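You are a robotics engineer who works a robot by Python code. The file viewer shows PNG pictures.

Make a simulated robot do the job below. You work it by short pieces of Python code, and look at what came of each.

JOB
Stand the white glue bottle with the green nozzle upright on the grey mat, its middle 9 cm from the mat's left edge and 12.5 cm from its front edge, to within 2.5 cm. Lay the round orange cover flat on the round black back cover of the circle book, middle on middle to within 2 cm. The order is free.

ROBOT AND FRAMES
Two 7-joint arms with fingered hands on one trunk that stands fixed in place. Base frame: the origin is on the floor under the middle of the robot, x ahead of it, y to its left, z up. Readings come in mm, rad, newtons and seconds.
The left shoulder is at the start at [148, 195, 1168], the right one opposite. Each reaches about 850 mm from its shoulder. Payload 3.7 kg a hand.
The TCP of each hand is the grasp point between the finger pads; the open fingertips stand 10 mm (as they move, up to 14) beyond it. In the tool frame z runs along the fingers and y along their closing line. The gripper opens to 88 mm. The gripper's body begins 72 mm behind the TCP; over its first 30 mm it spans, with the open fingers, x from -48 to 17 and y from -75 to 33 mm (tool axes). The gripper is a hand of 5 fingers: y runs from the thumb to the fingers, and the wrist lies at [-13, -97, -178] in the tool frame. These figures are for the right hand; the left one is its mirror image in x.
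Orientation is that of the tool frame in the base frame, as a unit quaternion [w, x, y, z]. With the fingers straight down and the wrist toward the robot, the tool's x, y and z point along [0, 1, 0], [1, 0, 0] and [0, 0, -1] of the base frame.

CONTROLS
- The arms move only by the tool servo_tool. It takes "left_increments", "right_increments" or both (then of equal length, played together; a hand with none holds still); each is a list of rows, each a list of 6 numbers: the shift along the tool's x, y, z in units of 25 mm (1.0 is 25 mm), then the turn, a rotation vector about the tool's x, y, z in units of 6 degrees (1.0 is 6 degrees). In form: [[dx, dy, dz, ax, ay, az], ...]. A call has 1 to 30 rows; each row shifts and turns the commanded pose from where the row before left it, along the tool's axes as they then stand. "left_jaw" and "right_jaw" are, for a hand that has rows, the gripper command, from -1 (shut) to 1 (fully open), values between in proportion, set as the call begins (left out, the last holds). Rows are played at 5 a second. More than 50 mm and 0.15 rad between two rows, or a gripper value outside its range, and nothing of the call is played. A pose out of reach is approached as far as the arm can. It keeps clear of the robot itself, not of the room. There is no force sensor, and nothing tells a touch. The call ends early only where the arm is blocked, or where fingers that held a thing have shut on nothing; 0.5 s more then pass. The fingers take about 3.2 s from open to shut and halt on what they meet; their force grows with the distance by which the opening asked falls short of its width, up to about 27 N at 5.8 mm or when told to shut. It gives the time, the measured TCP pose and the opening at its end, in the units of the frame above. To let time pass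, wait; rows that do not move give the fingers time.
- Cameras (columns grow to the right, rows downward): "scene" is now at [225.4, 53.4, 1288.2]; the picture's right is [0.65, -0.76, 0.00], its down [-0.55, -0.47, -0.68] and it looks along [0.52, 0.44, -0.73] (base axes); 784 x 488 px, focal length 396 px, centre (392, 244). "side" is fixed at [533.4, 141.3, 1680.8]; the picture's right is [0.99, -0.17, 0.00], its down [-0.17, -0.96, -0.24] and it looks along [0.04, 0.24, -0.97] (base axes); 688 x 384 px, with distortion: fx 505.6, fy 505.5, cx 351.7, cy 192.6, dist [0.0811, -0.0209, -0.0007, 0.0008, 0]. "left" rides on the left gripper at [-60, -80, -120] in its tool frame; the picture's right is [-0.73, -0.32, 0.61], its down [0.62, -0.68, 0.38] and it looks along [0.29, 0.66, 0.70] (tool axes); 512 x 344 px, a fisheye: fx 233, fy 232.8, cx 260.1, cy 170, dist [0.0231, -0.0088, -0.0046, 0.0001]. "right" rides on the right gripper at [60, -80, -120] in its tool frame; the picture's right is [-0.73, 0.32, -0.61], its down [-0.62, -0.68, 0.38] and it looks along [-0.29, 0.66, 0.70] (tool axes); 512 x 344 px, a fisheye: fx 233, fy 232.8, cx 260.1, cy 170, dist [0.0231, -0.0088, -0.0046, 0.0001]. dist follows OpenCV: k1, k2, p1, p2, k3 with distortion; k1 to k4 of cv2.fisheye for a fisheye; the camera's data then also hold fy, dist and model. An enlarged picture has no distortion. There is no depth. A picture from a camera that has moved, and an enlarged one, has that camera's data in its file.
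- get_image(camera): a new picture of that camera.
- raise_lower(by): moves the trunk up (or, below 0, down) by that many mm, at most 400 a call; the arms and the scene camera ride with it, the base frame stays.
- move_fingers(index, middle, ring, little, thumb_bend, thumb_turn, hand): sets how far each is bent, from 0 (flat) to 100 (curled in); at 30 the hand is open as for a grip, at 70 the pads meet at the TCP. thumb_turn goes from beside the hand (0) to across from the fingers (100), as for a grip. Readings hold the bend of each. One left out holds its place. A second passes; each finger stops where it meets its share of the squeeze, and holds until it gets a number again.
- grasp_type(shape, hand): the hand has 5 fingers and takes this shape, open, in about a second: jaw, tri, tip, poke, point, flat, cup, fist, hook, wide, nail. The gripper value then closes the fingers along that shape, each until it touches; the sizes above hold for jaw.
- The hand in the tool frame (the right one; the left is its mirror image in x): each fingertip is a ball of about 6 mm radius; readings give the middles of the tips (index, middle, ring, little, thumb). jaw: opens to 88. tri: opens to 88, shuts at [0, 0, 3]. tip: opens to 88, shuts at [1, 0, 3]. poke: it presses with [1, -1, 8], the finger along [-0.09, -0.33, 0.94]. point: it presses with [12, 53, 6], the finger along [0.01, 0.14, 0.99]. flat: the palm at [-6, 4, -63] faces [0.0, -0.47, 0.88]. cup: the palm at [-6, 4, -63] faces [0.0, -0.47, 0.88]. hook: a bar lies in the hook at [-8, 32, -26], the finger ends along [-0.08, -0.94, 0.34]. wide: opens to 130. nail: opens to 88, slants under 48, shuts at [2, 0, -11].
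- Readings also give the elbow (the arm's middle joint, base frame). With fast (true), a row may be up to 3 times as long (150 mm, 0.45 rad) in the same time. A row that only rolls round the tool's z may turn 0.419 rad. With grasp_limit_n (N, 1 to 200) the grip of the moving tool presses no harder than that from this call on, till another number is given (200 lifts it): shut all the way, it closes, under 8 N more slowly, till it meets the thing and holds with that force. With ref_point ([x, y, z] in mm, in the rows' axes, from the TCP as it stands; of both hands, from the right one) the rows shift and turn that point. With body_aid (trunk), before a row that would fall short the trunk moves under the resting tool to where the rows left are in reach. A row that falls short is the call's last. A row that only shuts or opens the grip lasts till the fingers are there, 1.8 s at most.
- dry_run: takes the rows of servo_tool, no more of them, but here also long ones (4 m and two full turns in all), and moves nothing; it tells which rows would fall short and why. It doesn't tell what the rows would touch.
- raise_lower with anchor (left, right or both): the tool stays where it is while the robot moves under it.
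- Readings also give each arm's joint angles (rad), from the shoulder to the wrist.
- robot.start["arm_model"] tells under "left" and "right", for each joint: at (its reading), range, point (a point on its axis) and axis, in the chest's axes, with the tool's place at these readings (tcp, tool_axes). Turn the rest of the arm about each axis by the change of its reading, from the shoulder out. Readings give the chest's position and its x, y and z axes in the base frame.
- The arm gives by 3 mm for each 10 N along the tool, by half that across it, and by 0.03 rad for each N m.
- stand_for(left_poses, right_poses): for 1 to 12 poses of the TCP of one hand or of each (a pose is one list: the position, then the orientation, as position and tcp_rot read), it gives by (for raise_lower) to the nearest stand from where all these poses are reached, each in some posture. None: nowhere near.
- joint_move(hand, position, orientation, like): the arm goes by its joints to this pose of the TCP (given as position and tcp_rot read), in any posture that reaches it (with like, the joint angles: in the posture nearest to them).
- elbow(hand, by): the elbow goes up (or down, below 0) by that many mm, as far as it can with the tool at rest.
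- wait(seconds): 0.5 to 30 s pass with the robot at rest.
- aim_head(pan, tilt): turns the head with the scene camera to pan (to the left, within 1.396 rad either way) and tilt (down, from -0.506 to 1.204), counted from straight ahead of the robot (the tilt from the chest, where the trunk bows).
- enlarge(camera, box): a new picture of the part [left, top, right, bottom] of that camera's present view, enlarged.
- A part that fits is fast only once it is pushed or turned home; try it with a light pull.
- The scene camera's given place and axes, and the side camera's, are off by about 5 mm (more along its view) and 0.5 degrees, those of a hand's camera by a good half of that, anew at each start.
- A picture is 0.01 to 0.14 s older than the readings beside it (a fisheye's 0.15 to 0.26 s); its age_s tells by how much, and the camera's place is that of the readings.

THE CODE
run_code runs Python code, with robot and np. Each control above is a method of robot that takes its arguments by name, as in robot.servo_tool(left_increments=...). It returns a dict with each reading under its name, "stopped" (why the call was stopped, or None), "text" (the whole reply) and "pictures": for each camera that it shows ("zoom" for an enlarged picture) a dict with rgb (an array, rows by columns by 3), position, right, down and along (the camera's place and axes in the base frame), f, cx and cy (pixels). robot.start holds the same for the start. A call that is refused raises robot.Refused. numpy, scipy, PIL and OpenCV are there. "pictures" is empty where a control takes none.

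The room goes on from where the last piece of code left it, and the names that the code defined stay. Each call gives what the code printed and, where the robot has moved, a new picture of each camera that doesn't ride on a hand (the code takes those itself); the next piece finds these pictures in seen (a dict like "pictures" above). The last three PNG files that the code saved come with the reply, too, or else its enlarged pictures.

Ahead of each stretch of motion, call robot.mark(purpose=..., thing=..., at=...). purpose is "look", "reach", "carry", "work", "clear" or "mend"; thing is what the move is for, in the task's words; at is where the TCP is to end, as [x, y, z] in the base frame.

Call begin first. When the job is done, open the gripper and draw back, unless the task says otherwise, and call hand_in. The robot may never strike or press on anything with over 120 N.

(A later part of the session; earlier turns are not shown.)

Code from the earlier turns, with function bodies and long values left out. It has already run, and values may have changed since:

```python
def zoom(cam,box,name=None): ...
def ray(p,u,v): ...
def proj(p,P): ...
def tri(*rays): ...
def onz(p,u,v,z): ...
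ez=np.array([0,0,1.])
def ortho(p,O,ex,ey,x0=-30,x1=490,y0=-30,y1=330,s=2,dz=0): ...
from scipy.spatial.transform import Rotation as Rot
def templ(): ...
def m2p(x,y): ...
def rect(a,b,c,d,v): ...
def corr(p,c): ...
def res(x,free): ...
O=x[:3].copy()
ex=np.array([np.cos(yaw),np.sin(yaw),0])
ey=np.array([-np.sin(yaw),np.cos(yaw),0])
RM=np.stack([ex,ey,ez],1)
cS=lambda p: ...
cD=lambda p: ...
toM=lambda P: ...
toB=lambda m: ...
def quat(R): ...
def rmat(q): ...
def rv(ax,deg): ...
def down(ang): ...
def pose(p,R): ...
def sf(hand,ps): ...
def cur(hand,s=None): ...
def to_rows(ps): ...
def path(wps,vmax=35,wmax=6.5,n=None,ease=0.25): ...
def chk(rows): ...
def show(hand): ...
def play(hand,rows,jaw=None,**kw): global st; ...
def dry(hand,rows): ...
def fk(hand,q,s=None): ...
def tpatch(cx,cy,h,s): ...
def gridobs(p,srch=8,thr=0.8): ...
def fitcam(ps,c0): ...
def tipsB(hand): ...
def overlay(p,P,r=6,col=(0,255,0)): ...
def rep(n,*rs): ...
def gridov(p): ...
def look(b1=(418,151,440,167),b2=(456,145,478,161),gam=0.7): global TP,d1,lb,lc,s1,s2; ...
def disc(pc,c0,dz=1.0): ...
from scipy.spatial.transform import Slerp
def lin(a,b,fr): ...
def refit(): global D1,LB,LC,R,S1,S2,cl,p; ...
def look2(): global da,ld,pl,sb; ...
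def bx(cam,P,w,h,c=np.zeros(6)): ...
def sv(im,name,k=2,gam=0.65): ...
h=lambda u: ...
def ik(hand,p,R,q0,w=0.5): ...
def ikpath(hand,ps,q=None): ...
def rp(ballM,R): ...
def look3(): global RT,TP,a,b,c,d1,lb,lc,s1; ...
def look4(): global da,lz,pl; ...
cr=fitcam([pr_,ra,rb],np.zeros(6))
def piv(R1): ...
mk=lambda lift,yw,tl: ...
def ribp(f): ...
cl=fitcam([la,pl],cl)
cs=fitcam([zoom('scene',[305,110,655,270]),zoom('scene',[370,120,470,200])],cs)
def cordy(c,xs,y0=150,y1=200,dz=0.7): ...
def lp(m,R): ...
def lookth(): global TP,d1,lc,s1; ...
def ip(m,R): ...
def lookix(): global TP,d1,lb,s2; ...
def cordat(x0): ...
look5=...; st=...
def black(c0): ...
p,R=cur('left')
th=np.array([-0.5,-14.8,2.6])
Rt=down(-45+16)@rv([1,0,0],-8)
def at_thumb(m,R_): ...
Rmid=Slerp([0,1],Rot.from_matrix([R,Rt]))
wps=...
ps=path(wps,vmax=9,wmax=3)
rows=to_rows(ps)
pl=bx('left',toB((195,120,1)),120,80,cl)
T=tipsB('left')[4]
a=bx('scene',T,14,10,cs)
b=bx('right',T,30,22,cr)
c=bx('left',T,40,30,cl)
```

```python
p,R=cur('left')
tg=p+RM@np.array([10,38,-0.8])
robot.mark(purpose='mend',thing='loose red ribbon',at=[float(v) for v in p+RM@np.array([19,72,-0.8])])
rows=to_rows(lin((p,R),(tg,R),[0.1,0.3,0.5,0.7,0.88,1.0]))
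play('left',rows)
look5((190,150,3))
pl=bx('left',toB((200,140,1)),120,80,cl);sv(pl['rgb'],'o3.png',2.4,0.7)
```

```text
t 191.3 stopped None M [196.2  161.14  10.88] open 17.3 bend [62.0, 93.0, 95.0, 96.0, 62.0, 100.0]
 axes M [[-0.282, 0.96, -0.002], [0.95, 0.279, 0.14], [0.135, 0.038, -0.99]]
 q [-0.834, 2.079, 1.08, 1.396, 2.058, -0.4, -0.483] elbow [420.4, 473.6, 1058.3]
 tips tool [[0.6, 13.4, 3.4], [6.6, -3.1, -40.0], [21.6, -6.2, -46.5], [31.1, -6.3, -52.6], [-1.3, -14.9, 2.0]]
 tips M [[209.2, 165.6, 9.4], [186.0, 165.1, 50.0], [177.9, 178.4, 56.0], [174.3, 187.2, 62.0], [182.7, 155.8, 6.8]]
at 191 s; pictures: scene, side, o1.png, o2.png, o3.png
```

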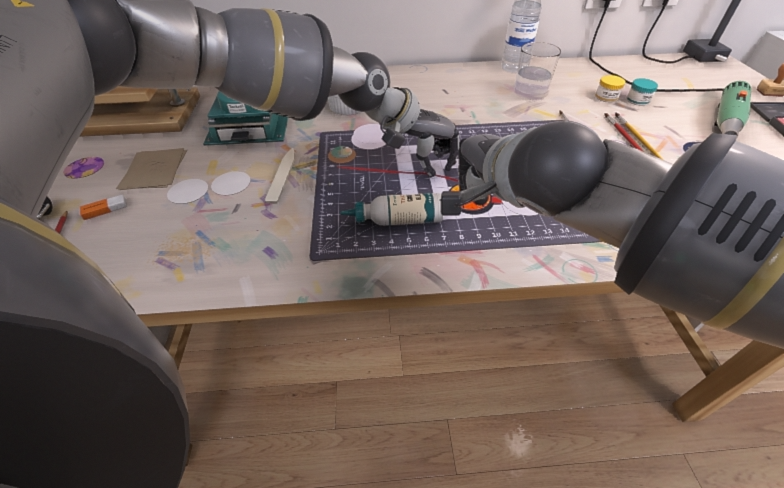

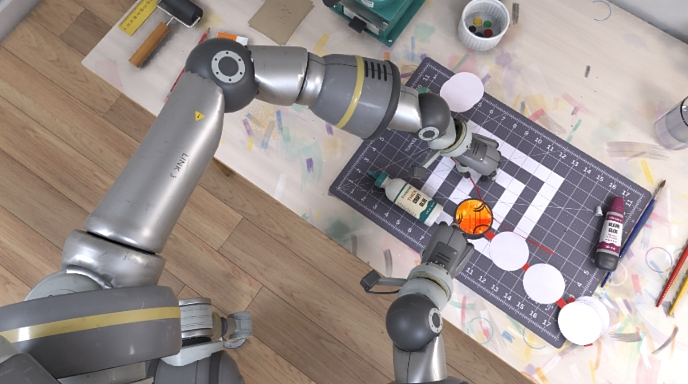

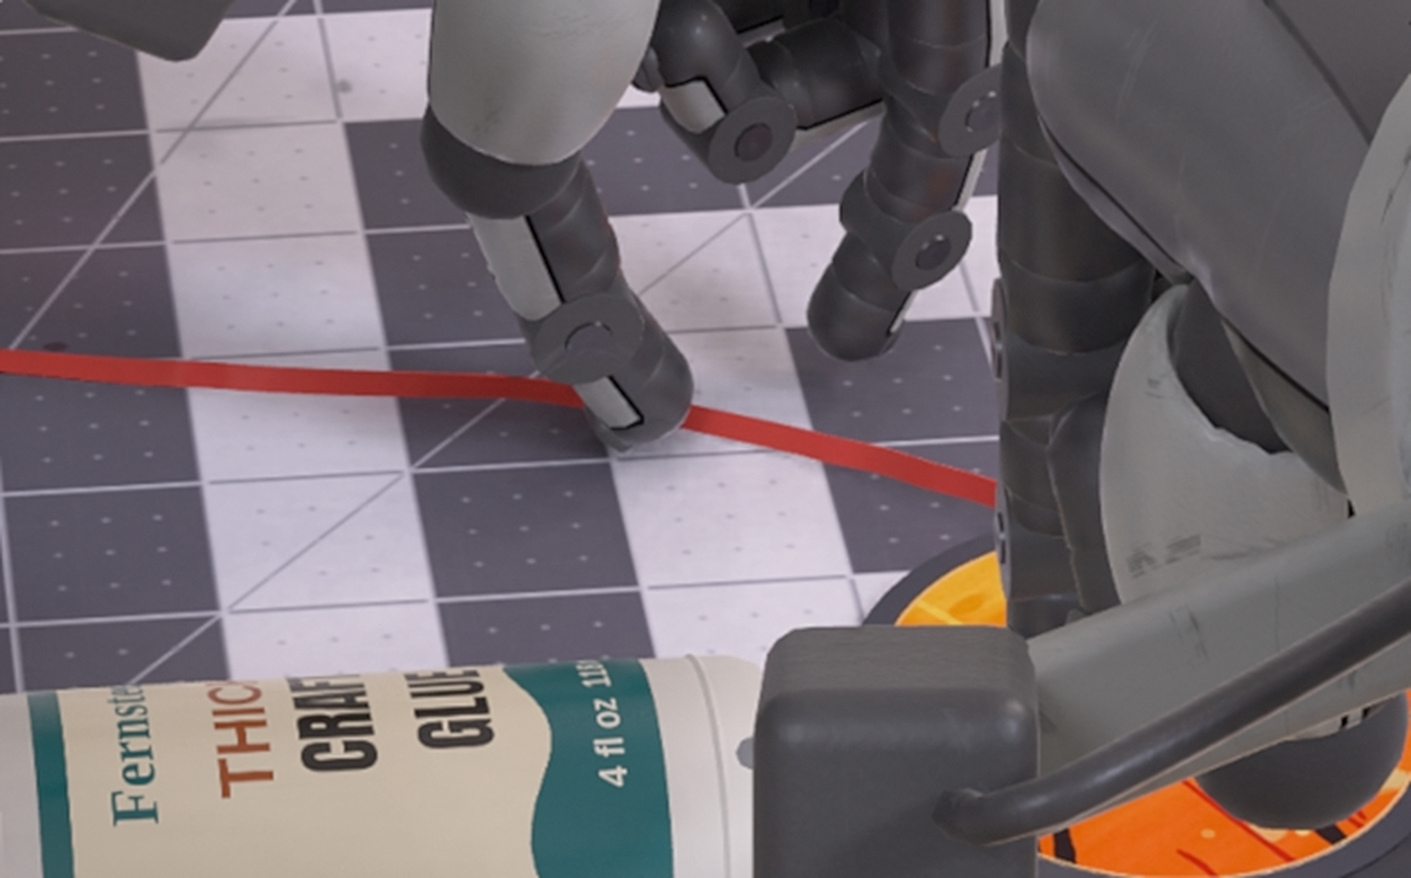

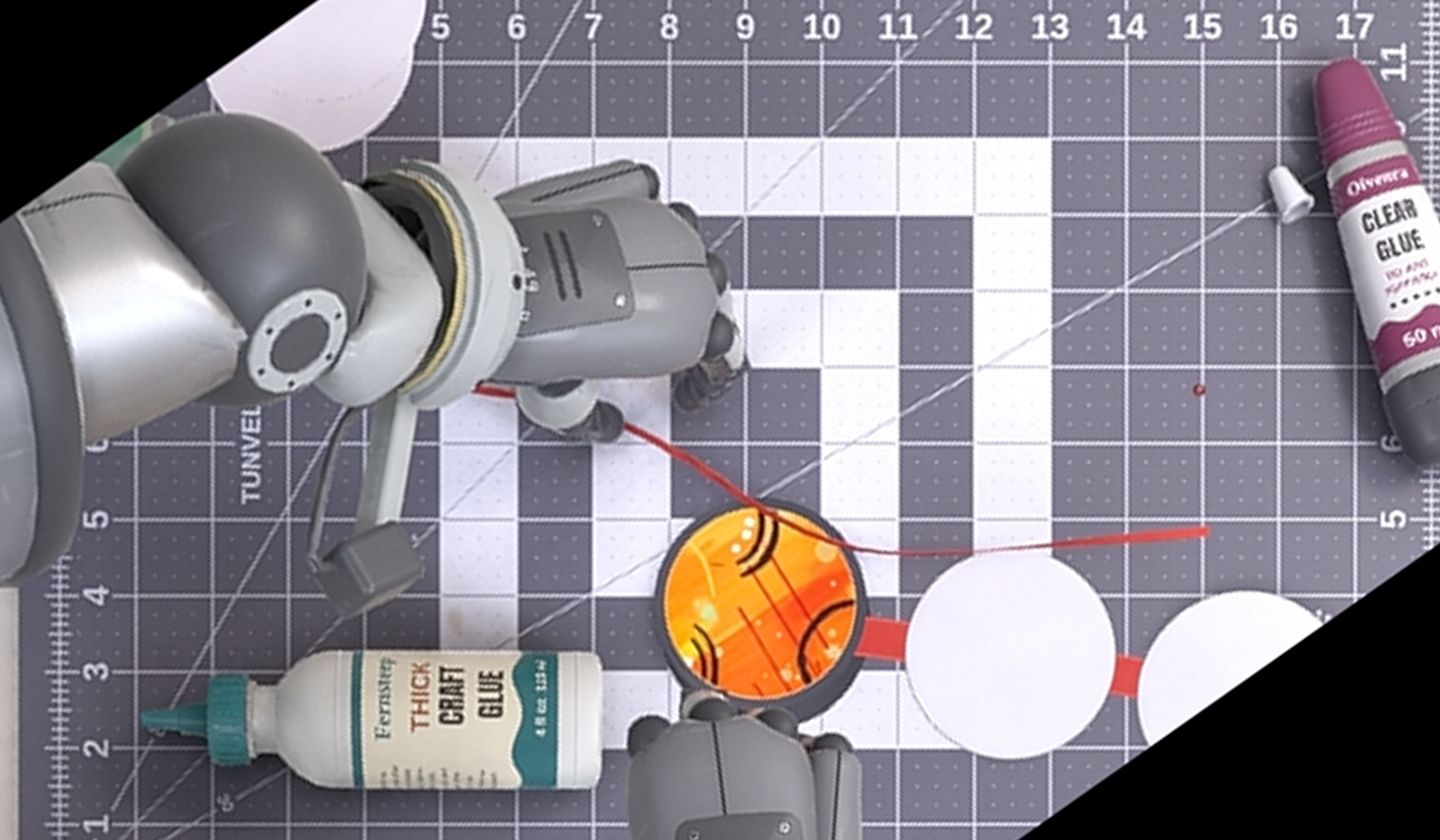

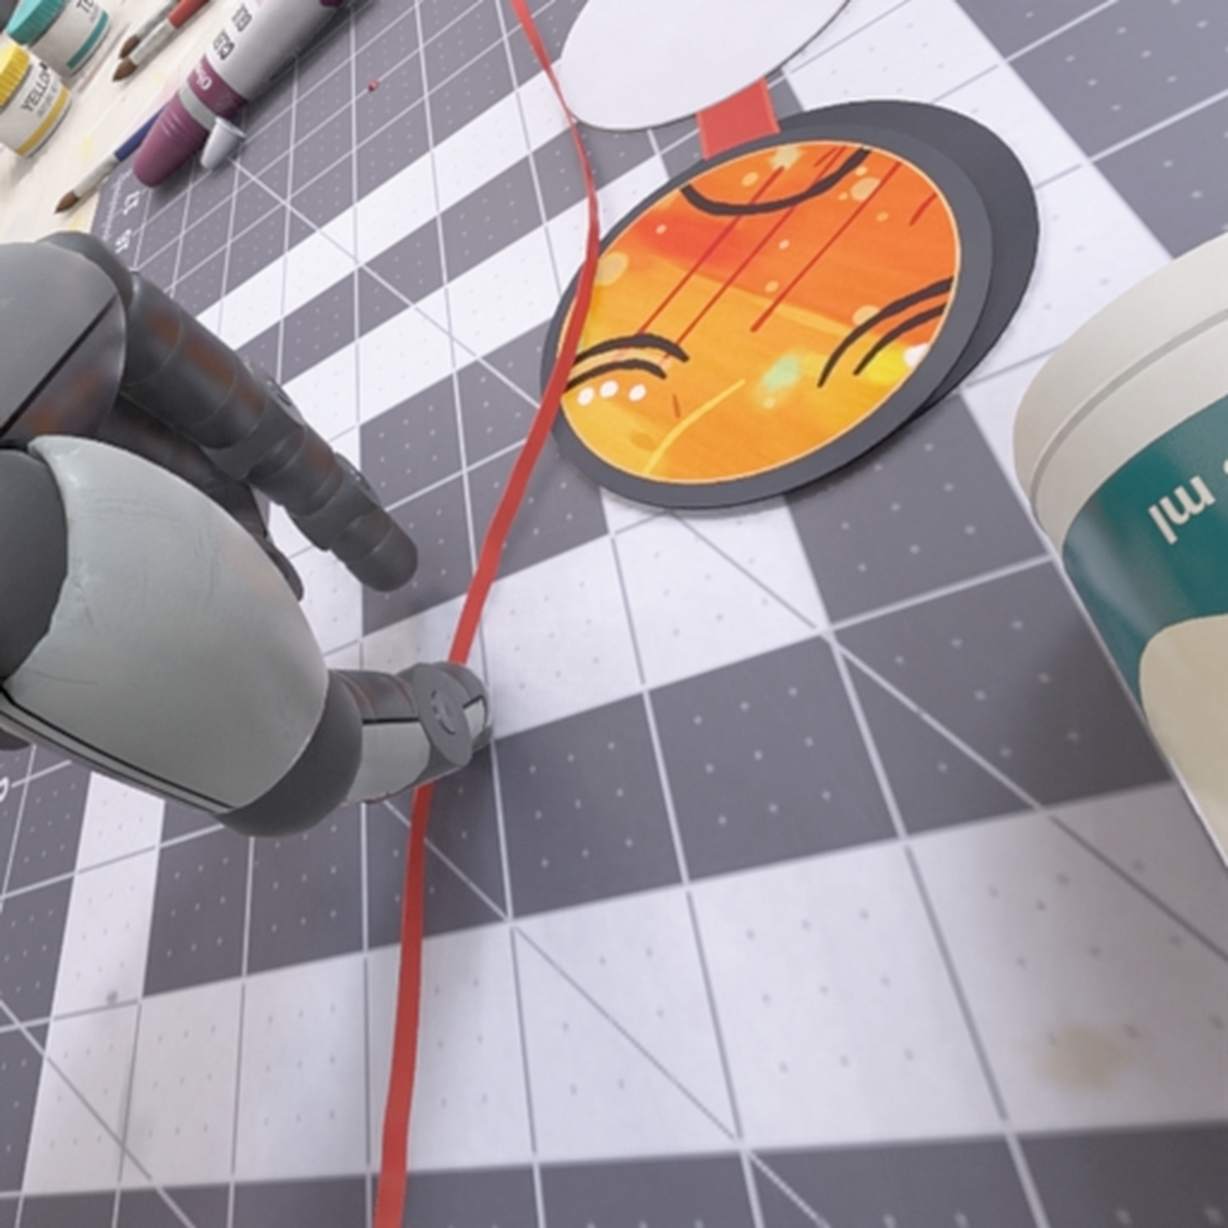

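```python
p,R=cur('left')
tg=p+RM@np.array([6,40,0.3])
robot.mark(purpose='mend',thing='loose red ribbon',at=[float(v) for v in tg])
rows=to_rows(lin((p,R),(tg,R),[0.12,0.36,0.62,0.86,1.0]))
play('left',rows)
look5((190,175,3))
sc=bx('scene',toB((120,170,0)),100,60,cs);sv(ortho(sc,O,ex,ey,-20,260,60,280,4),'o3.png',1,0.8)
```

```text
t 192.8 stopped None M [202.13 202.43  11.08] open 15.5 bend [62.0, 93.0, 95.0, 96.0, 63.0, 100.0]
 axes M [[-0.282, 0.96, -0.002], [0.95, 0.279, 0.14], [0.135, 0.038, -0.99]]
 q [-0.942, 2.154, 1.225, 1.164, 2.217, -0.511, -0.7] elbow [435.9, 455.5, 1041.1]
 tips tool [[0.6, 13.4, 3.4], [6.6, -3.1, -40.0], [21.6, -6.2, -46.5], [31.1, -6.3, -52.6], [-0.1, -15.9, 3.5]]
 tips M [[215.2, 206.9, 9.6], [191.9, 206.4, 50.2], [183.9, 219.7, 56.2], [180.3, 228.5, 62.2], [187.5, 198.0, 5.4]]
at 193 s; pictures: scene, side, o1.png, o2.png, o3.png
```

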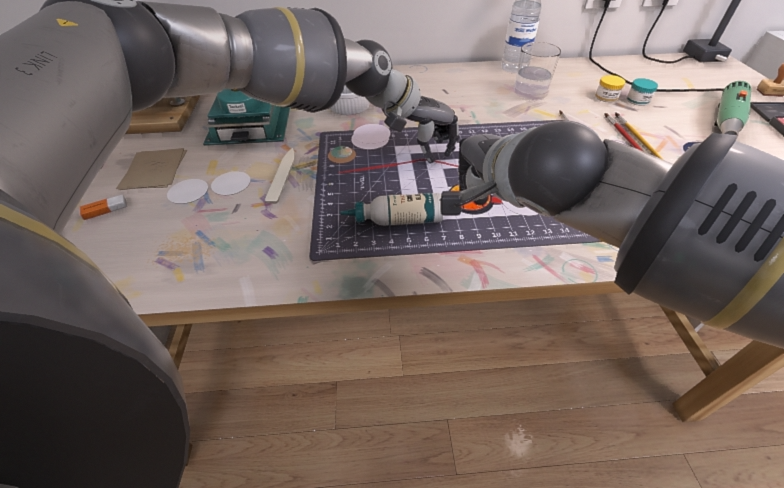

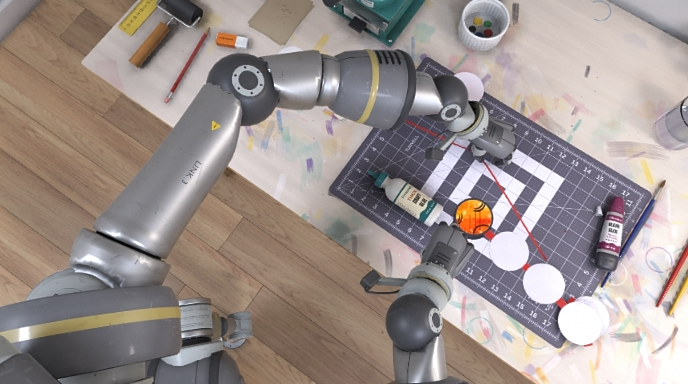

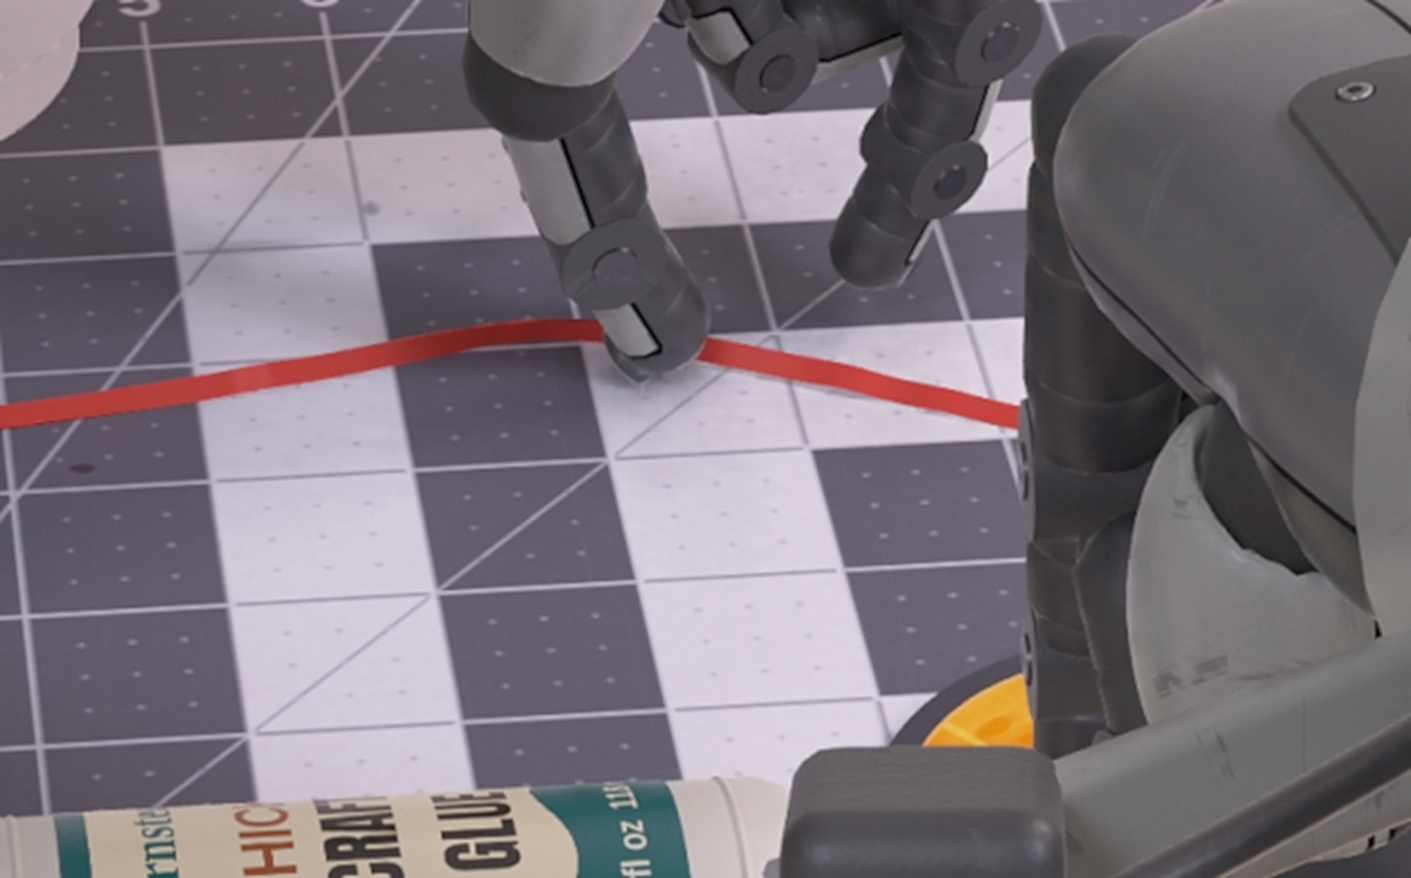

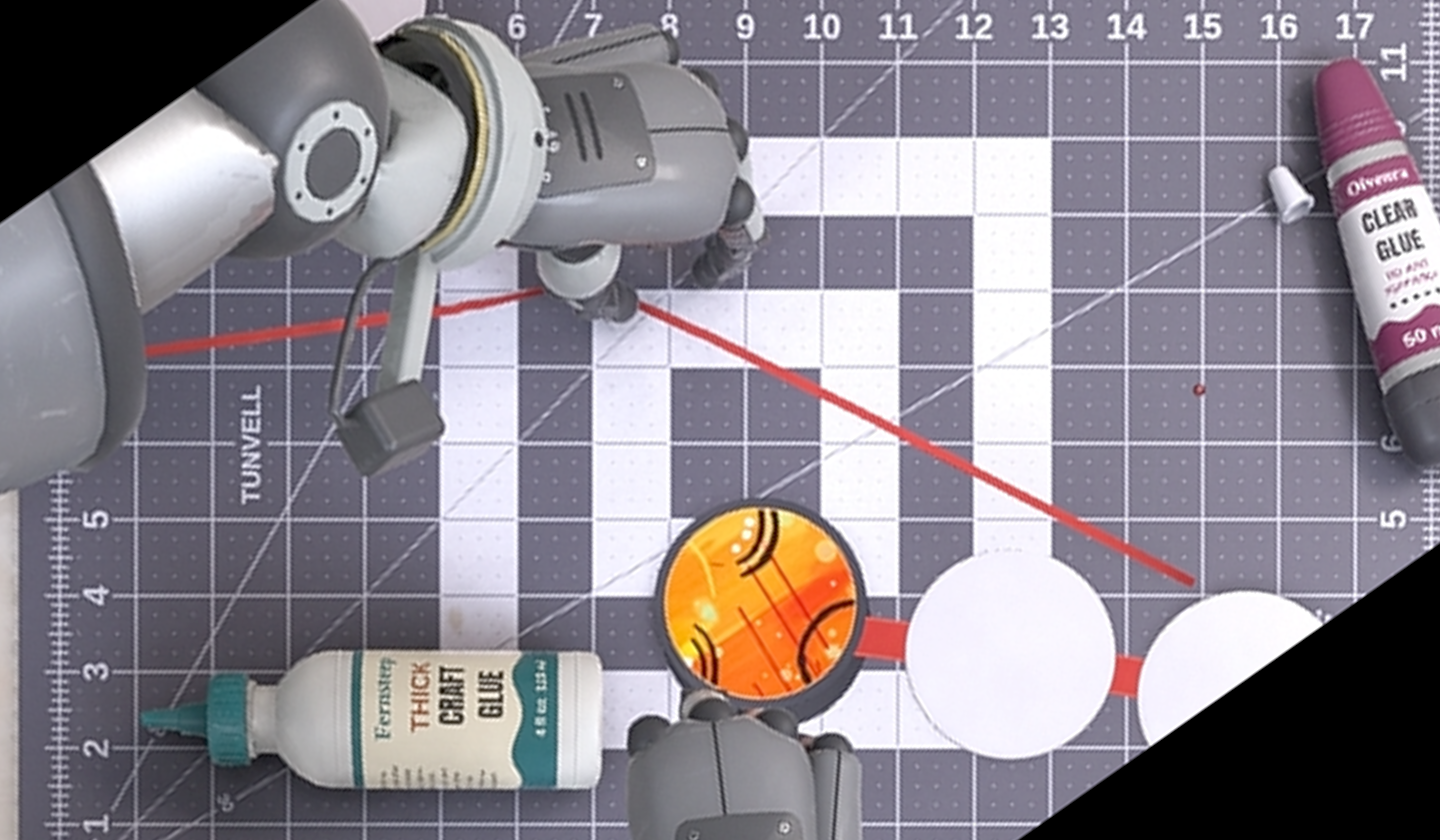

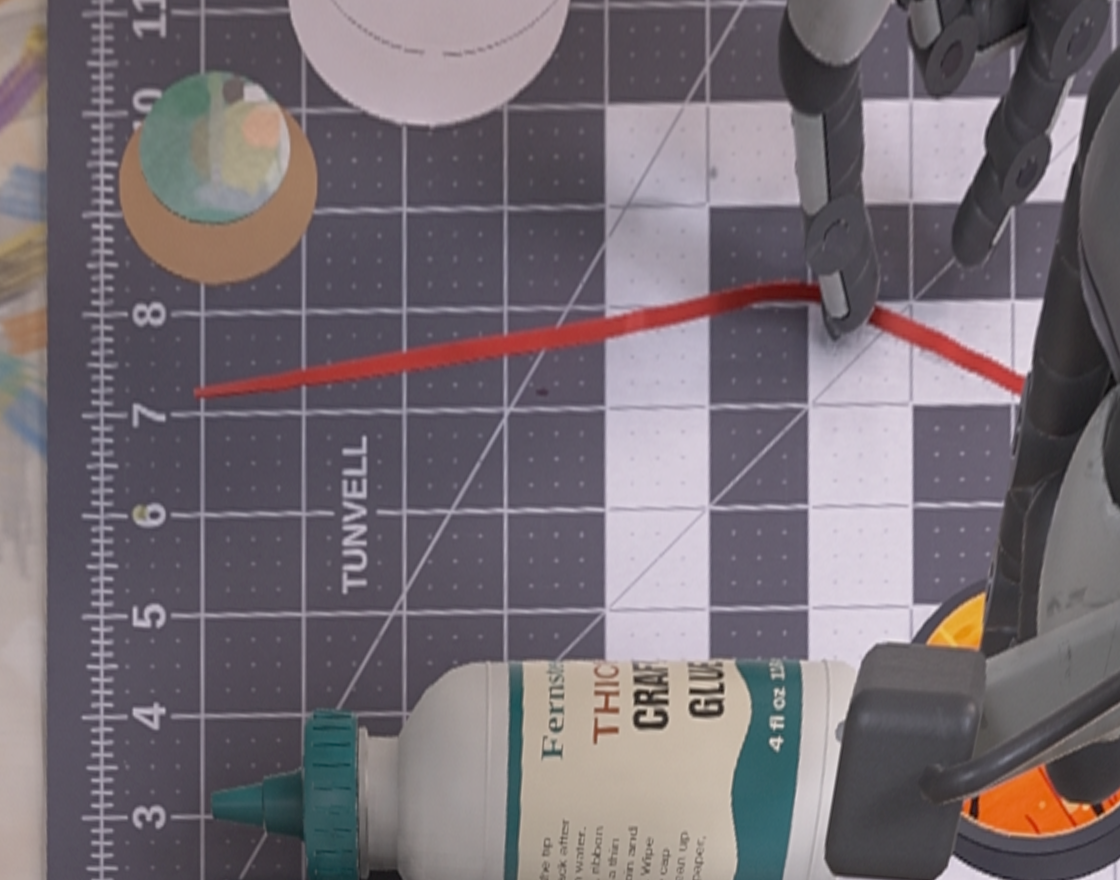

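```python
am=robot.start['arm_model']['right']
print(am if not isinstance(am,dict) else {k:(v if k!='joints' else [j['range'] for j in v]) for k,v in am.items()})
print(toM(np.array(robot.start['left_position'])),toM(np.array(robot.start['right_position'])))
print(toM(np.array(seen['scene']['position'])),toM(np.array(seen['side']['position'])))
sv(robot.start['pictures']['scene']['rgb'],'o1.png',1.6,1);sv(robot.start['pictures']['side']['rgb'],'o2.png',1.8,1)
```

```text
{'at': [1.66836, 0.52604, -1.46032, 2.02493, -2.40524, 1.58074, -1.69087], 'range': [[-1.15192, 2.96706], [-0.40143, 2.56563], [-2.56563, 2.56563], [0.03491, 2.51327], [-2.86234, 2.86234], [-2.00713, 2.00713], [-3.00197, 3.00197]], 'point': [[20.0, -125.0, 0.0], [20.0, -195.0, 0.0], [105.9, -245.1, 8.4], [321.0, -336.3, 32.8], [356.4, -241.0, 47.5], [368.8, -33.6, 69.5], [414.5, -33.6, 39.0]], 'axis': [[0.0, -1.0, 0.0], [0.0975, 0.0, -0.9952], [0.8607, -0.5021, 0.0843], [-0.152, -0.0953, 0.9838], [0.0591, 0.9927, 0.1053], [-0.5501, 0.1204, -0.8264], [0.8324, -0.0008, -0.5542]], 'slides': [False, False, False, False, False, False, False], 'tcp': [519.1, -21.1, -66.2], 'tool_axes': [[0.0009, 1.0, 0.0], [0.9435, -0.0009, 0.3313], [0.3313, -0.0003, -0.9435]]}
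[-187.18 -112.96  239.38] [ 316.29 -239.36  176.08]
[  76.65 -374.93  407.88] [ 157.04 -169.65  916.38]
at 193 s; pictures: o1.png, o2.png
```

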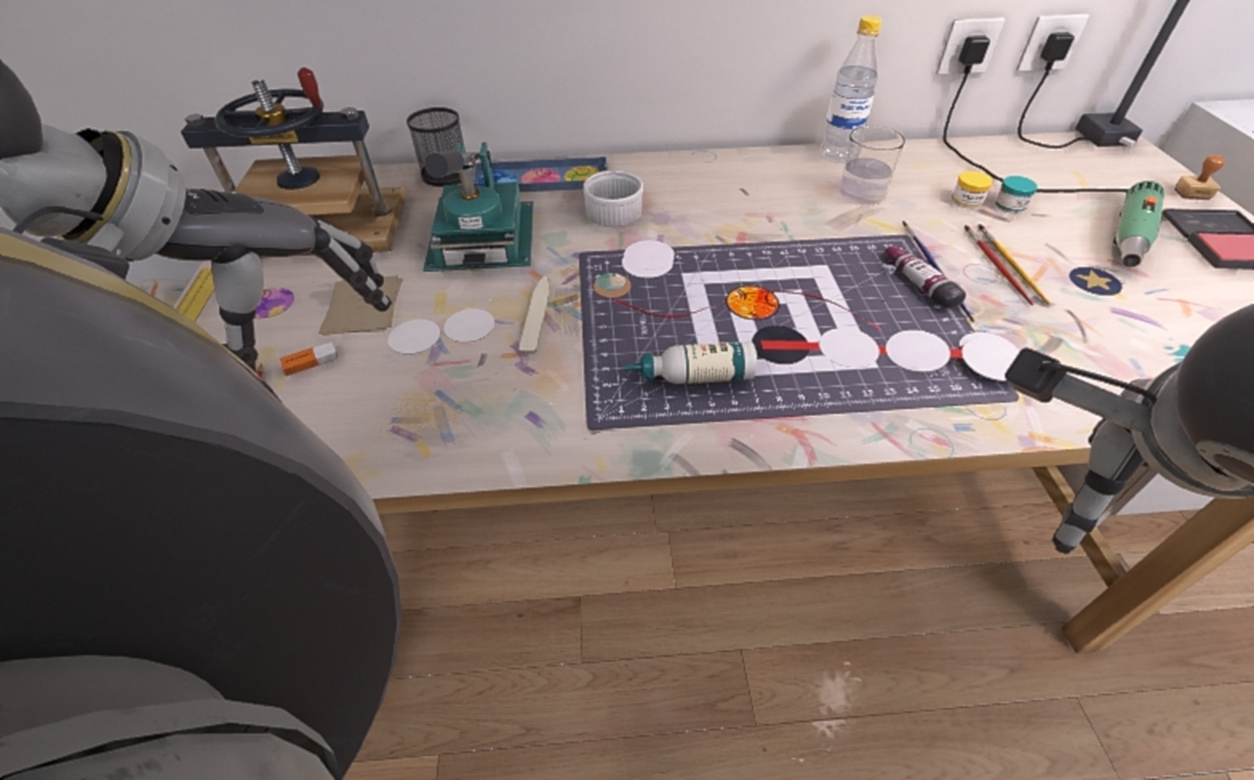

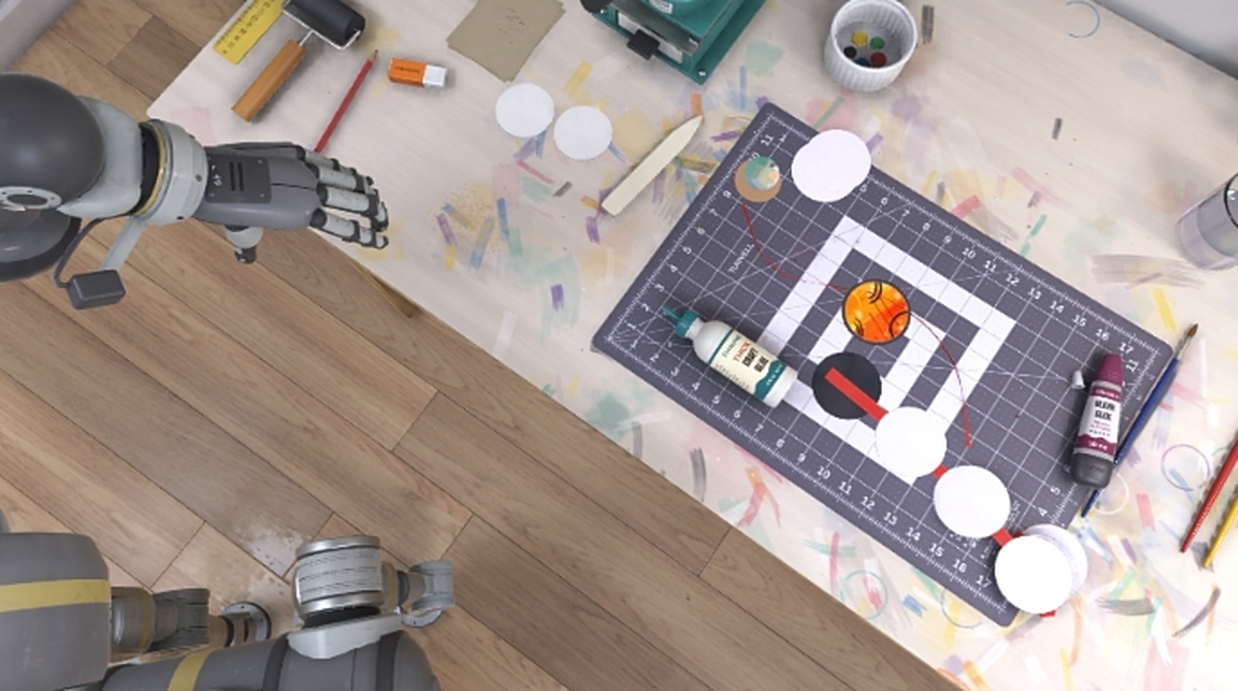

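```python
np.set_printoptions(precision=2,suppress=True,linewidth=200)
pr_,Rr=cur('right')
def bplan(a,b,yw,gx=112,gz=19):
    Rg=rv(ex,a)@rv(ey,b)@down(45)
    Rf=rv(ez,yw)@rv(ey,90)@Rg
    G=toB((gx,54.5,gz));pre=G-Rg[:,2]*62
    sl=Slerp([0,1],Rot.from_matrix([Rg,Rf]))
    A=path([(pr_,Rr),(pre,Rg),(G,Rg)],n=8)
    B=path([(G,Rg),(toB((gx-2,57,gz+30)),sl(0.08).as_matrix()),(toB((92,85,100)),sl(0.6).as_matrix()),(toB((77,112,90)),Rf),(toB((77,112,68)),Rf)],n=16)
    return Rg,Rf,A,B
for a,b,yw in[(0,-10,-20),(0,-10,-35),(0,-10,-50),(6,-10,-35),(6,-15,-35),(0,0,-35)]:
    Rg,Rf,A,B=bplan(a,b,yw)
    o=ikpath('right',A+B)
    print(a,b,yw,'maxerr %.1f'%max(e for _,e,_ in o),'ang %.0f'%np.degrees(Rot.from_matrix(Rg.T@Rf).magnitude()))
    for i in (8,17,len(o)-1): print('   ',o[i][0],o[i][2].round(0).tolist())
```

```text
0 -10 -20 maxerr 16.9 ang 92
    [ 1.95 -0.38 -1.57  1.08 -2.43  1.11 -2.38] [[276.0, -313.0, 212.0], [236.0, -218.0, 200.0], [105.0, -56.0, 194.0]]
    [ 1.91 -0.27 -1.33  1.07 -2.06  0.78 -2.26] [[309.0, -328.0, 202.0], [286.0, -227.0, 202.0], [188.0, -45.0, 228.0]]
    [ 1.57 -0.38 -1.06  0.74 -1.27  0.4  -2.98] [[248.0, -345.0, 121.0], [247.0, -246.0, 94.0], [210.0, -41.0, 87.0]]
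0 -10 -35 maxerr 16.9 ang 95
    [ 1.95 -0.38 -1.57  1.08 -2.43  1.11 -2.38] [[276.0, -313.0, 212.0], [236.0, -218.0, 200.0], [105.0, -56.0, 194.0]]
    [ 1.85 -0.26 -1.31  1.19 -2.37  0.82 -1.99] [[310.0, -334.0, 184.0], [279.0, -236.0, 187.0], [169.0, -63.0, 223.0]]
    [ 1.44 -0.34 -1.09  0.99 -2.57  0.22 -1.72] [[243.0, -368.0, 88.0], [228.0, -268.0, 70.0], [167.0, -69.0, 86.0]]
0 -10 -50 maxerr 34.7 ang 100
    [ 1.95 -0.38 -1.57  1.08 -2.43  1.11 -2.38] [[276.0, -313.0, 212.0], [236.0, -218.0, 200.0], [105.0, -56.0, 194.0]]
    [ 1.82 -0.26 -1.33  1.27 -2.63  0.88 -1.75] [[307.0, -337.0, 174.0], [269.0, -242.0, 178.0], [146.0, -77.0, 216.0]]
    [ 1.28 -0.38 -0.9   1.08 -2.84  0.29 -1.69] [[210.0, -387.0, 60.0], [198.0, -286.0, 48.0], [159.0, -83.0, 81.0]]
6 -10 -35 maxerr 5.8 ang 95
    [ 1.92 -0.38 -1.57  1.11 -2.55  1.1  -2.31] [[273.0, -315.0, 202.0], [231.0, -222.0, 190.0], [96.0, -63.0, 185.0]]
    [ 1.76 -0.25 -1.26  1.26 -2.61  0.85 -1.88] [[303.0, -342.0, 159.0], [269.0, -246.0, 165.0], [156.0, -76.0, 213.0]]
    [ 1.33 -0.38 -0.96  1.04 -2.84  0.28 -1.63] [[217.0, -378.0, 70.0], [203.0, -278.0, 56.0], [154.0, -77.0, 86.0]]
6 -15 -35 maxerr 14.5 ang 95
    [ 1.9  -0.38 -1.57  1.14 -2.63  1.15 -2.32] [[272.0, -316.0, 197.0], [227.0, -224.0, 185.0], [87.0, -70.0, 181.0]]
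    [ 1.81 -0.28 -1.3   1.25 -2.62  0.92 -1.87] [[300.0, -335.0, 173.0], [263.0, -239.0, 179.0], [144.0, -73.0, 222.0]]
    [ 1.36 -0.38 -0.97  1.07 -2.84  0.38 -1.65] [[221.0, -374.0, 75.0], [206.0, -273.0, 65.0], [154.0, -74.0, 102.0]]
0 0 -35 maxerr 0.8 ang 95
    [ 1.98 -0.38 -1.57  1.01 -2.25  1.01 -2.4 ] [[277.0, -311.0, 219.0], [245.0, -214.0, 206.0], [125.0, -43.0, 197.0]]
    [ 1.78 -0.22 -1.27  1.19 -2.29  0.68 -2.04] [[316.0, -346.0, 163.0], [290.0, -247.0, 164.0], [191.0, -67.0, 201.0]]
    [ 1.48 -0.33 -1.21  0.9  -2.27 -0.05 -1.8 ] [[248.0, -365.0, 93.0], [234.0, -267.0, 65.0], [167.0, -69.0, 55.0]]
at 193 s; pictures: none, as the robot has not moved
```

```python
for a,b,yw in[(4,-5,-28),(6,-5,-25),(8,-8,-22),(8,-8,-28),(10,-10,-20),(10,-10,-26),(12,-10,-20),(15,-10,-15),(15,-15,-18)]:
    Rg,Rf,A,B=bplan(a,b,yw,gz=20)
    o=ikpath('right',A+B)
    r=robot.dry_run(right_increments=to_rows(A+B[1:]))
    print(a,b,yw,'err g %.1f f %.1f'%(o[8][1],o[-1][1]),r['text'].split('right fingertips')[0][:400])
    for i in (8,len(o)-1): print('   ',o[i][0],o[i][2].round(0).tolist())
```

```text
4 -5 -28 err g 0.0 f 0.0 every row is in reach

    [ 1.99 -0.38 -1.63  1.07 -2.37  1.02 -2.3 ] [[278.0, -311.0, 221.0], [240.0, -217.0, 207.0], [109.0, -55.0, 191.0]]
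    [ 1.57 -0.3  -1.3   0.91 -2.17  0.01 -1.82] [[265.0, -358.0, 110.0], [251.0, -260.0, 83.0], [177.0, -65.0, 71.0]]
6 -5 -25 err g 0.0 f 0.0 every row is in reach

    [ 2.01 -0.36 -1.66  1.11 -2.39  0.99 -2.24] [[284.0, -312.0, 224.0], [244.0, -219.0, 209.0], [109.0, -60.0, 187.0]]
    [ 1.62 -0.3  -1.39  0.9  -2.11 -0.03 -1.77] [[273.0, -353.0, 120.0], [258.0, -255.0, 92.0], [180.0, -63.0, 71.0]]
8 -8 -22 err g 0.0 f 0.0 every row is in reach

    [ 2.01 -0.37 -1.68  1.13 -2.47  1.02 -2.19] [[282.0, -312.0, 224.0], [239.0, -220.0, 207.0], [100.0, -66.0, 183.0]]
    [ 1.64 -0.29 -1.39  0.91 -2.08  0.02 -1.81] [[277.0, -351.0, 126.0], [262.0, -253.0, 99.0], [183.0, -61.0, 80.0]]
8 -8 -28 err g 0.0 f 0.0 every row is in reach

    [ 2.01 -0.37 -1.68  1.13 -2.47  1.02 -2.19] [[282.0, -312.0, 224.0], [239.0, -220.0, 207.0], [100.0, -66.0, 183.0]]
    [ 1.43 -0.34 -1.1   0.99 -2.67  0.18 -1.6 ] [[241.0, -370.0, 85.0], [226.0, -270.0, 66.0], [164.0, -71.0, 80.0]]
10 -10 -20 err g 0.0 f 0.0 every row is in reach

    [ 2.   -0.37 -1.7   1.15 -2.54  1.03 -2.15] [[282.0, -312.0, 222.0], [237.0, -222.0, 204.0], [94.0, -72.0, 178.0]]
    [ 1.62 -0.29 -1.34  0.93 -2.16  0.09 -1.8 ] [[275.0, -353.0, 122.0], [260.0, -254.0, 97.0], [182.0, -61.0, 86.0]]
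10 -10 -26 err g 0.0 f 0.0 every row is in reach

    [ 2.   -0.37 -1.7   1.15 -2.54  1.03 -2.15] [[282.0, -312.0, 222.0], [237.0, -222.0, 204.0], [94.0, -72.0, 178.0]]
    [ 1.45 -0.33 -1.11  1.   -2.71  0.22 -1.56] [[244.0, -369.0, 88.0], [228.0, -269.0, 70.0], [164.0, -71.0, 86.0]]
12 -10 -20 err g 0.0 f 0.0 every row is in reach

    [ 1.99 -0.35 -1.7   1.18 -2.59  1.03 -2.11] [[286.0, -314.0, 218.0], [239.0, -225.0, 200.0], [94.0, -77.0, 173.0]]
    [ 1.55 -0.3  -1.24  0.96 -2.39  0.14 -1.69] [[265.0, -359.0, 107.0], [249.0, -260.0, 86.0], [176.0, -64.0, 86.0]]
15 -10 -15 err g 0.0 f 0.0 every row is in reach

    [ 1.97 -0.33 -1.7   1.22 -2.68  1.02 -2.06] [[291.0, -318.0, 212.0], [242.0, -229.0, 193.0], [94.0, -85.0, 166.0]]
    [ 1.63 -0.29 -1.35  0.93 -2.2   0.08 -1.74] [[277.0, -352.0, 124.0], [261.0, -254.0, 99.0], [182.0, -61.0, 86.0]]
15 -15 -18 err g 0.0 f 0.0 every row is in reach

    [ 1.99 -0.37 -1.74  1.2  -2.7   1.09 -2.06] [[279.0, -313.0, 216.0], [229.0, -225.0, 196.0], [78.0, -84.0, 164.0]]
    [ 1.54 -0.31 -1.2   1.   -2.56  0.27 -1.61] [[263.0, -359.0, 106.0], [245.0, -259.0, 89.0], [171.0, -65.0, 102.0]]
at 193 s; pictures: scene, side
```

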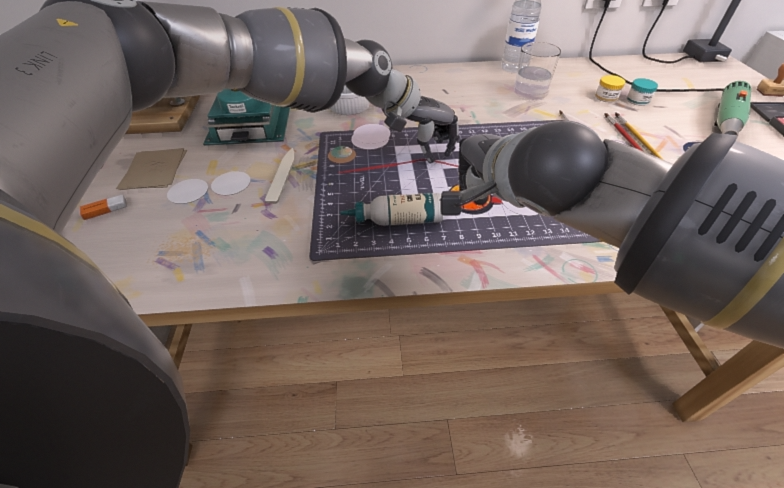

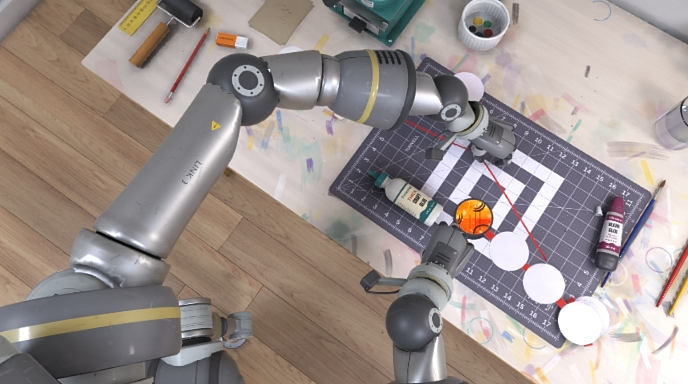

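```python
Rg=rv(ex,8)@rv(ey,-8)@down(45)
G=toB((113,55.3,18.5));pre=G-Rg[:,2]*58
pl_,Rl=cur('left');pr_,Rr=cur('right')
Rl1=down(-2)@rv([1,0,0],-12);sl=Slerp([0,1],Rot.from_matrix([Rl,Rl1]))
m=toM(pl_)
Lp=path([(pl_,Rl),(toB(m+[-2,-10,14]),Rl),(toB((165,178,85)),sl(0.12).as_matrix()),(toB((60,150,155)),sl(0.55).as_matrix()),(toB((-85,110,175)),Rl1)],n=17)
Rp=path([(pr_,Rr),(pre,Rg)],n=8)
Lp2=Lp+[Lp[-1]]*2;Rp2=[Rp[0]]*11+Rp
KP=np.array([[5,55,2],[-36,55,-16],[0,-55,1],[17,35,-60],[-48,35,-72],[17,-75,-90],[60,-80,-120],[-13,-97,-178],[-13,-50,-130],[0,0,-110]],float)
KL=np.array([[0,20,3],[0,-22,3],[17,35,-60],[-48,35,-72],[17,-75,-90],[60,-80,-120],[-13,-97,-178],[-13,-50,-130],[0,0,-110]],float)*[-1,1,1]
for a,b in zip(Lp2,Rp2):
    A_=a[0]+KL@a[1].T;B_=b[0]+KP@b[1].T
    D=np.linalg.norm(A_[:,None]-B_[None],axis=2);print(toM(a[0]).round(0),toM(b[0]).round(0),D.min().round(0),np.unravel_index(D.argmin(),D.shape))
rl,rr_=to_rows(Lp2),to_rows(Rp2);chk(rl);chk(rr_)
print(robot.dry_run(left_increments=rl,right_increments=rr_)['text'])
print(ikpath('left',Lp)[-1])
```

```text
[202. 202.  11.] [199.  15.  79.] 85.0 (np.int64(5), np.int64(0))
[202. 198.  16.] [199.  15.  79.] 85.0 (np.int64(5), np.int64(0))
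[200. 192.  26.] [199.  15.  79.] 87.0 (np.int64(5), np.int64(0))
[194. 187.  42.] [199.  15.  79.] 97.0 (np.int64(5), np.int64(0))
[181. 183.  65.] [199.  15.  79.] 103.0 (np.int64(5), np.int64(3))
[164. 178.  86.] [199.  15.  79.] 114.0 (np.int64(1), np.int64(0))
[146. 172. 104.] [199.  15.  79.] 116.0 (np.int64(0), np.int64(0))
[125. 166. 122.] [199.  15.  79.] 121.0 (np.int64(0), np.int64(0))
[101. 161. 137.] [199.  15.  79.] 132.0 (np.int64(0), np.int64(0))
[ 77. 154. 149.] [199.  15.  79.] 147.0 (np.int64(0), np.int64(0))
[ 53. 148. 157.] [199.  15.  79.] 164.0 (np.int64(0), np.int64(0))
[ 29. 141. 162.] [199.  15.  79.] 182.0 (np.int64(0), np.int64(0))
[  3. 135. 167.] [194.  16.  79.] 196.0 (np.int64(0), np.int64(3))
[-23. 127. 171.] [182.  21.  78.] 200.0 (np.int64(0), np.int64(3))
[-47. 120. 173.] [167.  26.  78.] 202.0 (np.int64(0), np.int64(3))
[-66. 115. 175.] [152.  31.  77.] 200.0 (np.int64(0), np.int64(3))
[-79. 112. 175.] [137.  36.  77.] 194.0 (np.int64(0), np.int64(3))
[-85. 110. 175.] [123.  41.  76.] 182.0 (np.int64(0), np.int64(3))
[-85. 110. 175.] [110.  46.  76.] 169.0 (np.int64(0), np.int64(3))
[-85. 110. 175.] [105.  47.  75.] 163.0 (np.int64(0), np.int64(3))
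rows 19 max mm 28.62465091301585 max rad 0.04481856197554661
rows 19 max mm 15.62265714396314 max rad 0.03919143638737944
every row is in reach
left fingertips at the last pose, as now bent (base frame): [[574.0, 510.0, 937.0], [549.0, 518.0, 976.0], [545.0, 532.0, 981.0], [543.0, 542.0, 986.0], [545.0, 511.0, 931.0]]
right fingertips at the last pose, as now bent (base frame): [[650.0, 333.0, 838.0], [646.0, 324.0, 879.0], [652.0, 312.0, 888.0], [657.0, 304.0, 895.0], [638.0, 332.0, 874.0]]
(array([-0.35,  1.13,  1.33,  2.03,  1.48, -1.05,  0.  ]), np.float64(2.6738269442964868e-05), array([[-383.22, -190.55,  231.15],
       [-334.74, -104.86,  260.71],
       [-189.95,   29.37,  328.81]]))
at 193 s; pictures: scene, side
```

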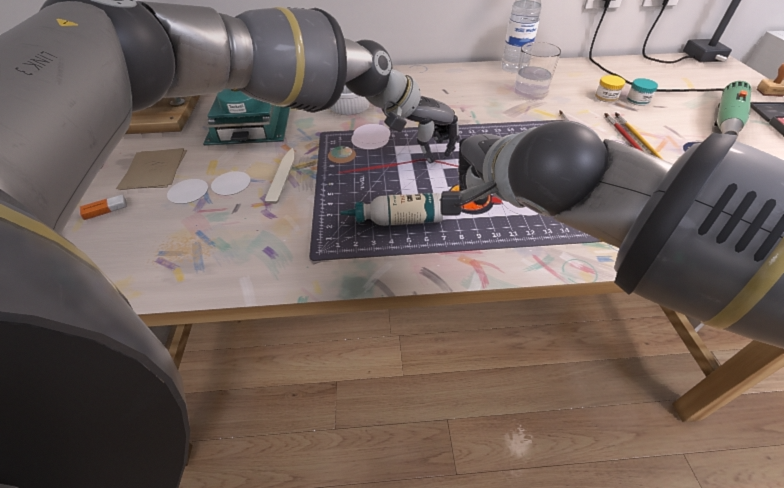

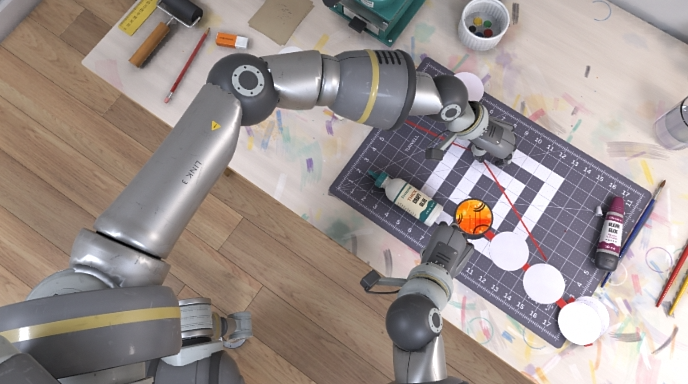

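```python
robot.mark(purpose='clear',thing='round orange cover',at=[float(v) for v in Lp[-1][0]])
play('left',to_rows(Lp))
if st['stopped'] is None:
    robot.mark(purpose='reach',thing='white glue bottle with the green nozzle',at=[float(v) for v in G])
    st=robot.grasp_type(shape='jaw',hand='right');show('right')
    Rp=path([cur('right'),(pre,Rg)],n=7)
    play('right',to_rows(Rp),jaw=0.66)
    a=bx('scene',toB((130,70,20)),110,68,cs);sv(a['rgb'],'o1.png',1.6,0.8)
    da=zoom('side',[320,50,660,360]);sv(ortho(cD(da),O,ex,ey,-40,480,-30,310,2.6),'o2.png',1,0.8)
    rc=corr(robot.get_image(camera='right')['pictures']['right'],cr);sv(rc['rgb'],'o3.png',2.4,0.8)
```

```text
t 196.9 stopped None M [-86.15 111.13 172.38] open 18.6 bend [62.0, 93.0, 95.0, 96.0, 61.0, 100.0]
 axes M [[-0.676, 0.737, 0.0], [0.721, 0.662, 0.207], [0.152, 0.14, -0.978]]
 q [-0.255, 1.119, 1.267, 2.032, 1.461, -1.093, -0.016] elbow [141.6, 508.6, 982.0]
 tips tool [[0.6, 13.4, 3.4], [6.6, -3.1, -40.0], [21.6, -6.2, -46.5], [31.1, -6.3, -52.6], [1.2, -16.1, 1.3]]
 tips M [[-76.4, 120.9, 171.8], [-98.9, 108.3, 210.9], [-112.3, 116.4, 216.6], [-119.7, 122.5, 222.5], [-98.4, 101.5, 167.8]]
t 197.8 stopped None M [199.53  15.26  78.18] open 78.1 bend [33.0, 35.0, 37.0, 44.0, 37.0, 99.0]
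 axes M [[-0.996, -0.084, -0.002], [-0.08, 0.947, 0.312], [-0.025, 0.311, -0.95]]
 q [2.042, 0.054, -1.58, 1.552, -2.484, 0.829, -2.215] elbow [558.7, -182.3, 993.7]
 tips tool [[4.1, 45.1, 3.4], [-9.1, 44.1, 4.5], [-23.2, 42.0, 1.9], [-35.9, 37.0, -10.7], [-0.3, -47.0, 1.8]]
 tips M [[191.7, 58.7, 89.0], [204.9, 59.2, 87.7], [219.2, 57.6, 89.5], [232.6, 50.0, 99.9], [203.6, -28.6, 61.8]]
t 200.4 stopped None M [104.42  48.28  77.78] open 72.4 bend [37.0, 37.0, 37.0, 38.0, 38.0, 98.0]
 axes M [[-0.991, 0.01, -0.134], [-0.009, 0.99, 0.14], [0.134, 0.14, -0.981]]
 q [2.105, -0.347, -1.602, 1.232, -2.4, 1.117, -2.21] elbow [529.9, -53.2, 1018.3]
 tips tool [[5.4, 41.1, 2.9], [-8.6, 41.3, 2.9], [-22.9, 43.1, 0.0], [-37.2, 43.5, -12.5], [-0.6, -43.2, 2.2]]
 tips M [[99.1, 89.4, 80.0], [113.0, 89.5, 81.9], [126.7, 90.7, 86.9], [139.2, 89.2, 101.1], [105.7, 5.8, 69.7]]
at 200 s; pictures: scene, side, o1.png, o2.png, o3.png
```

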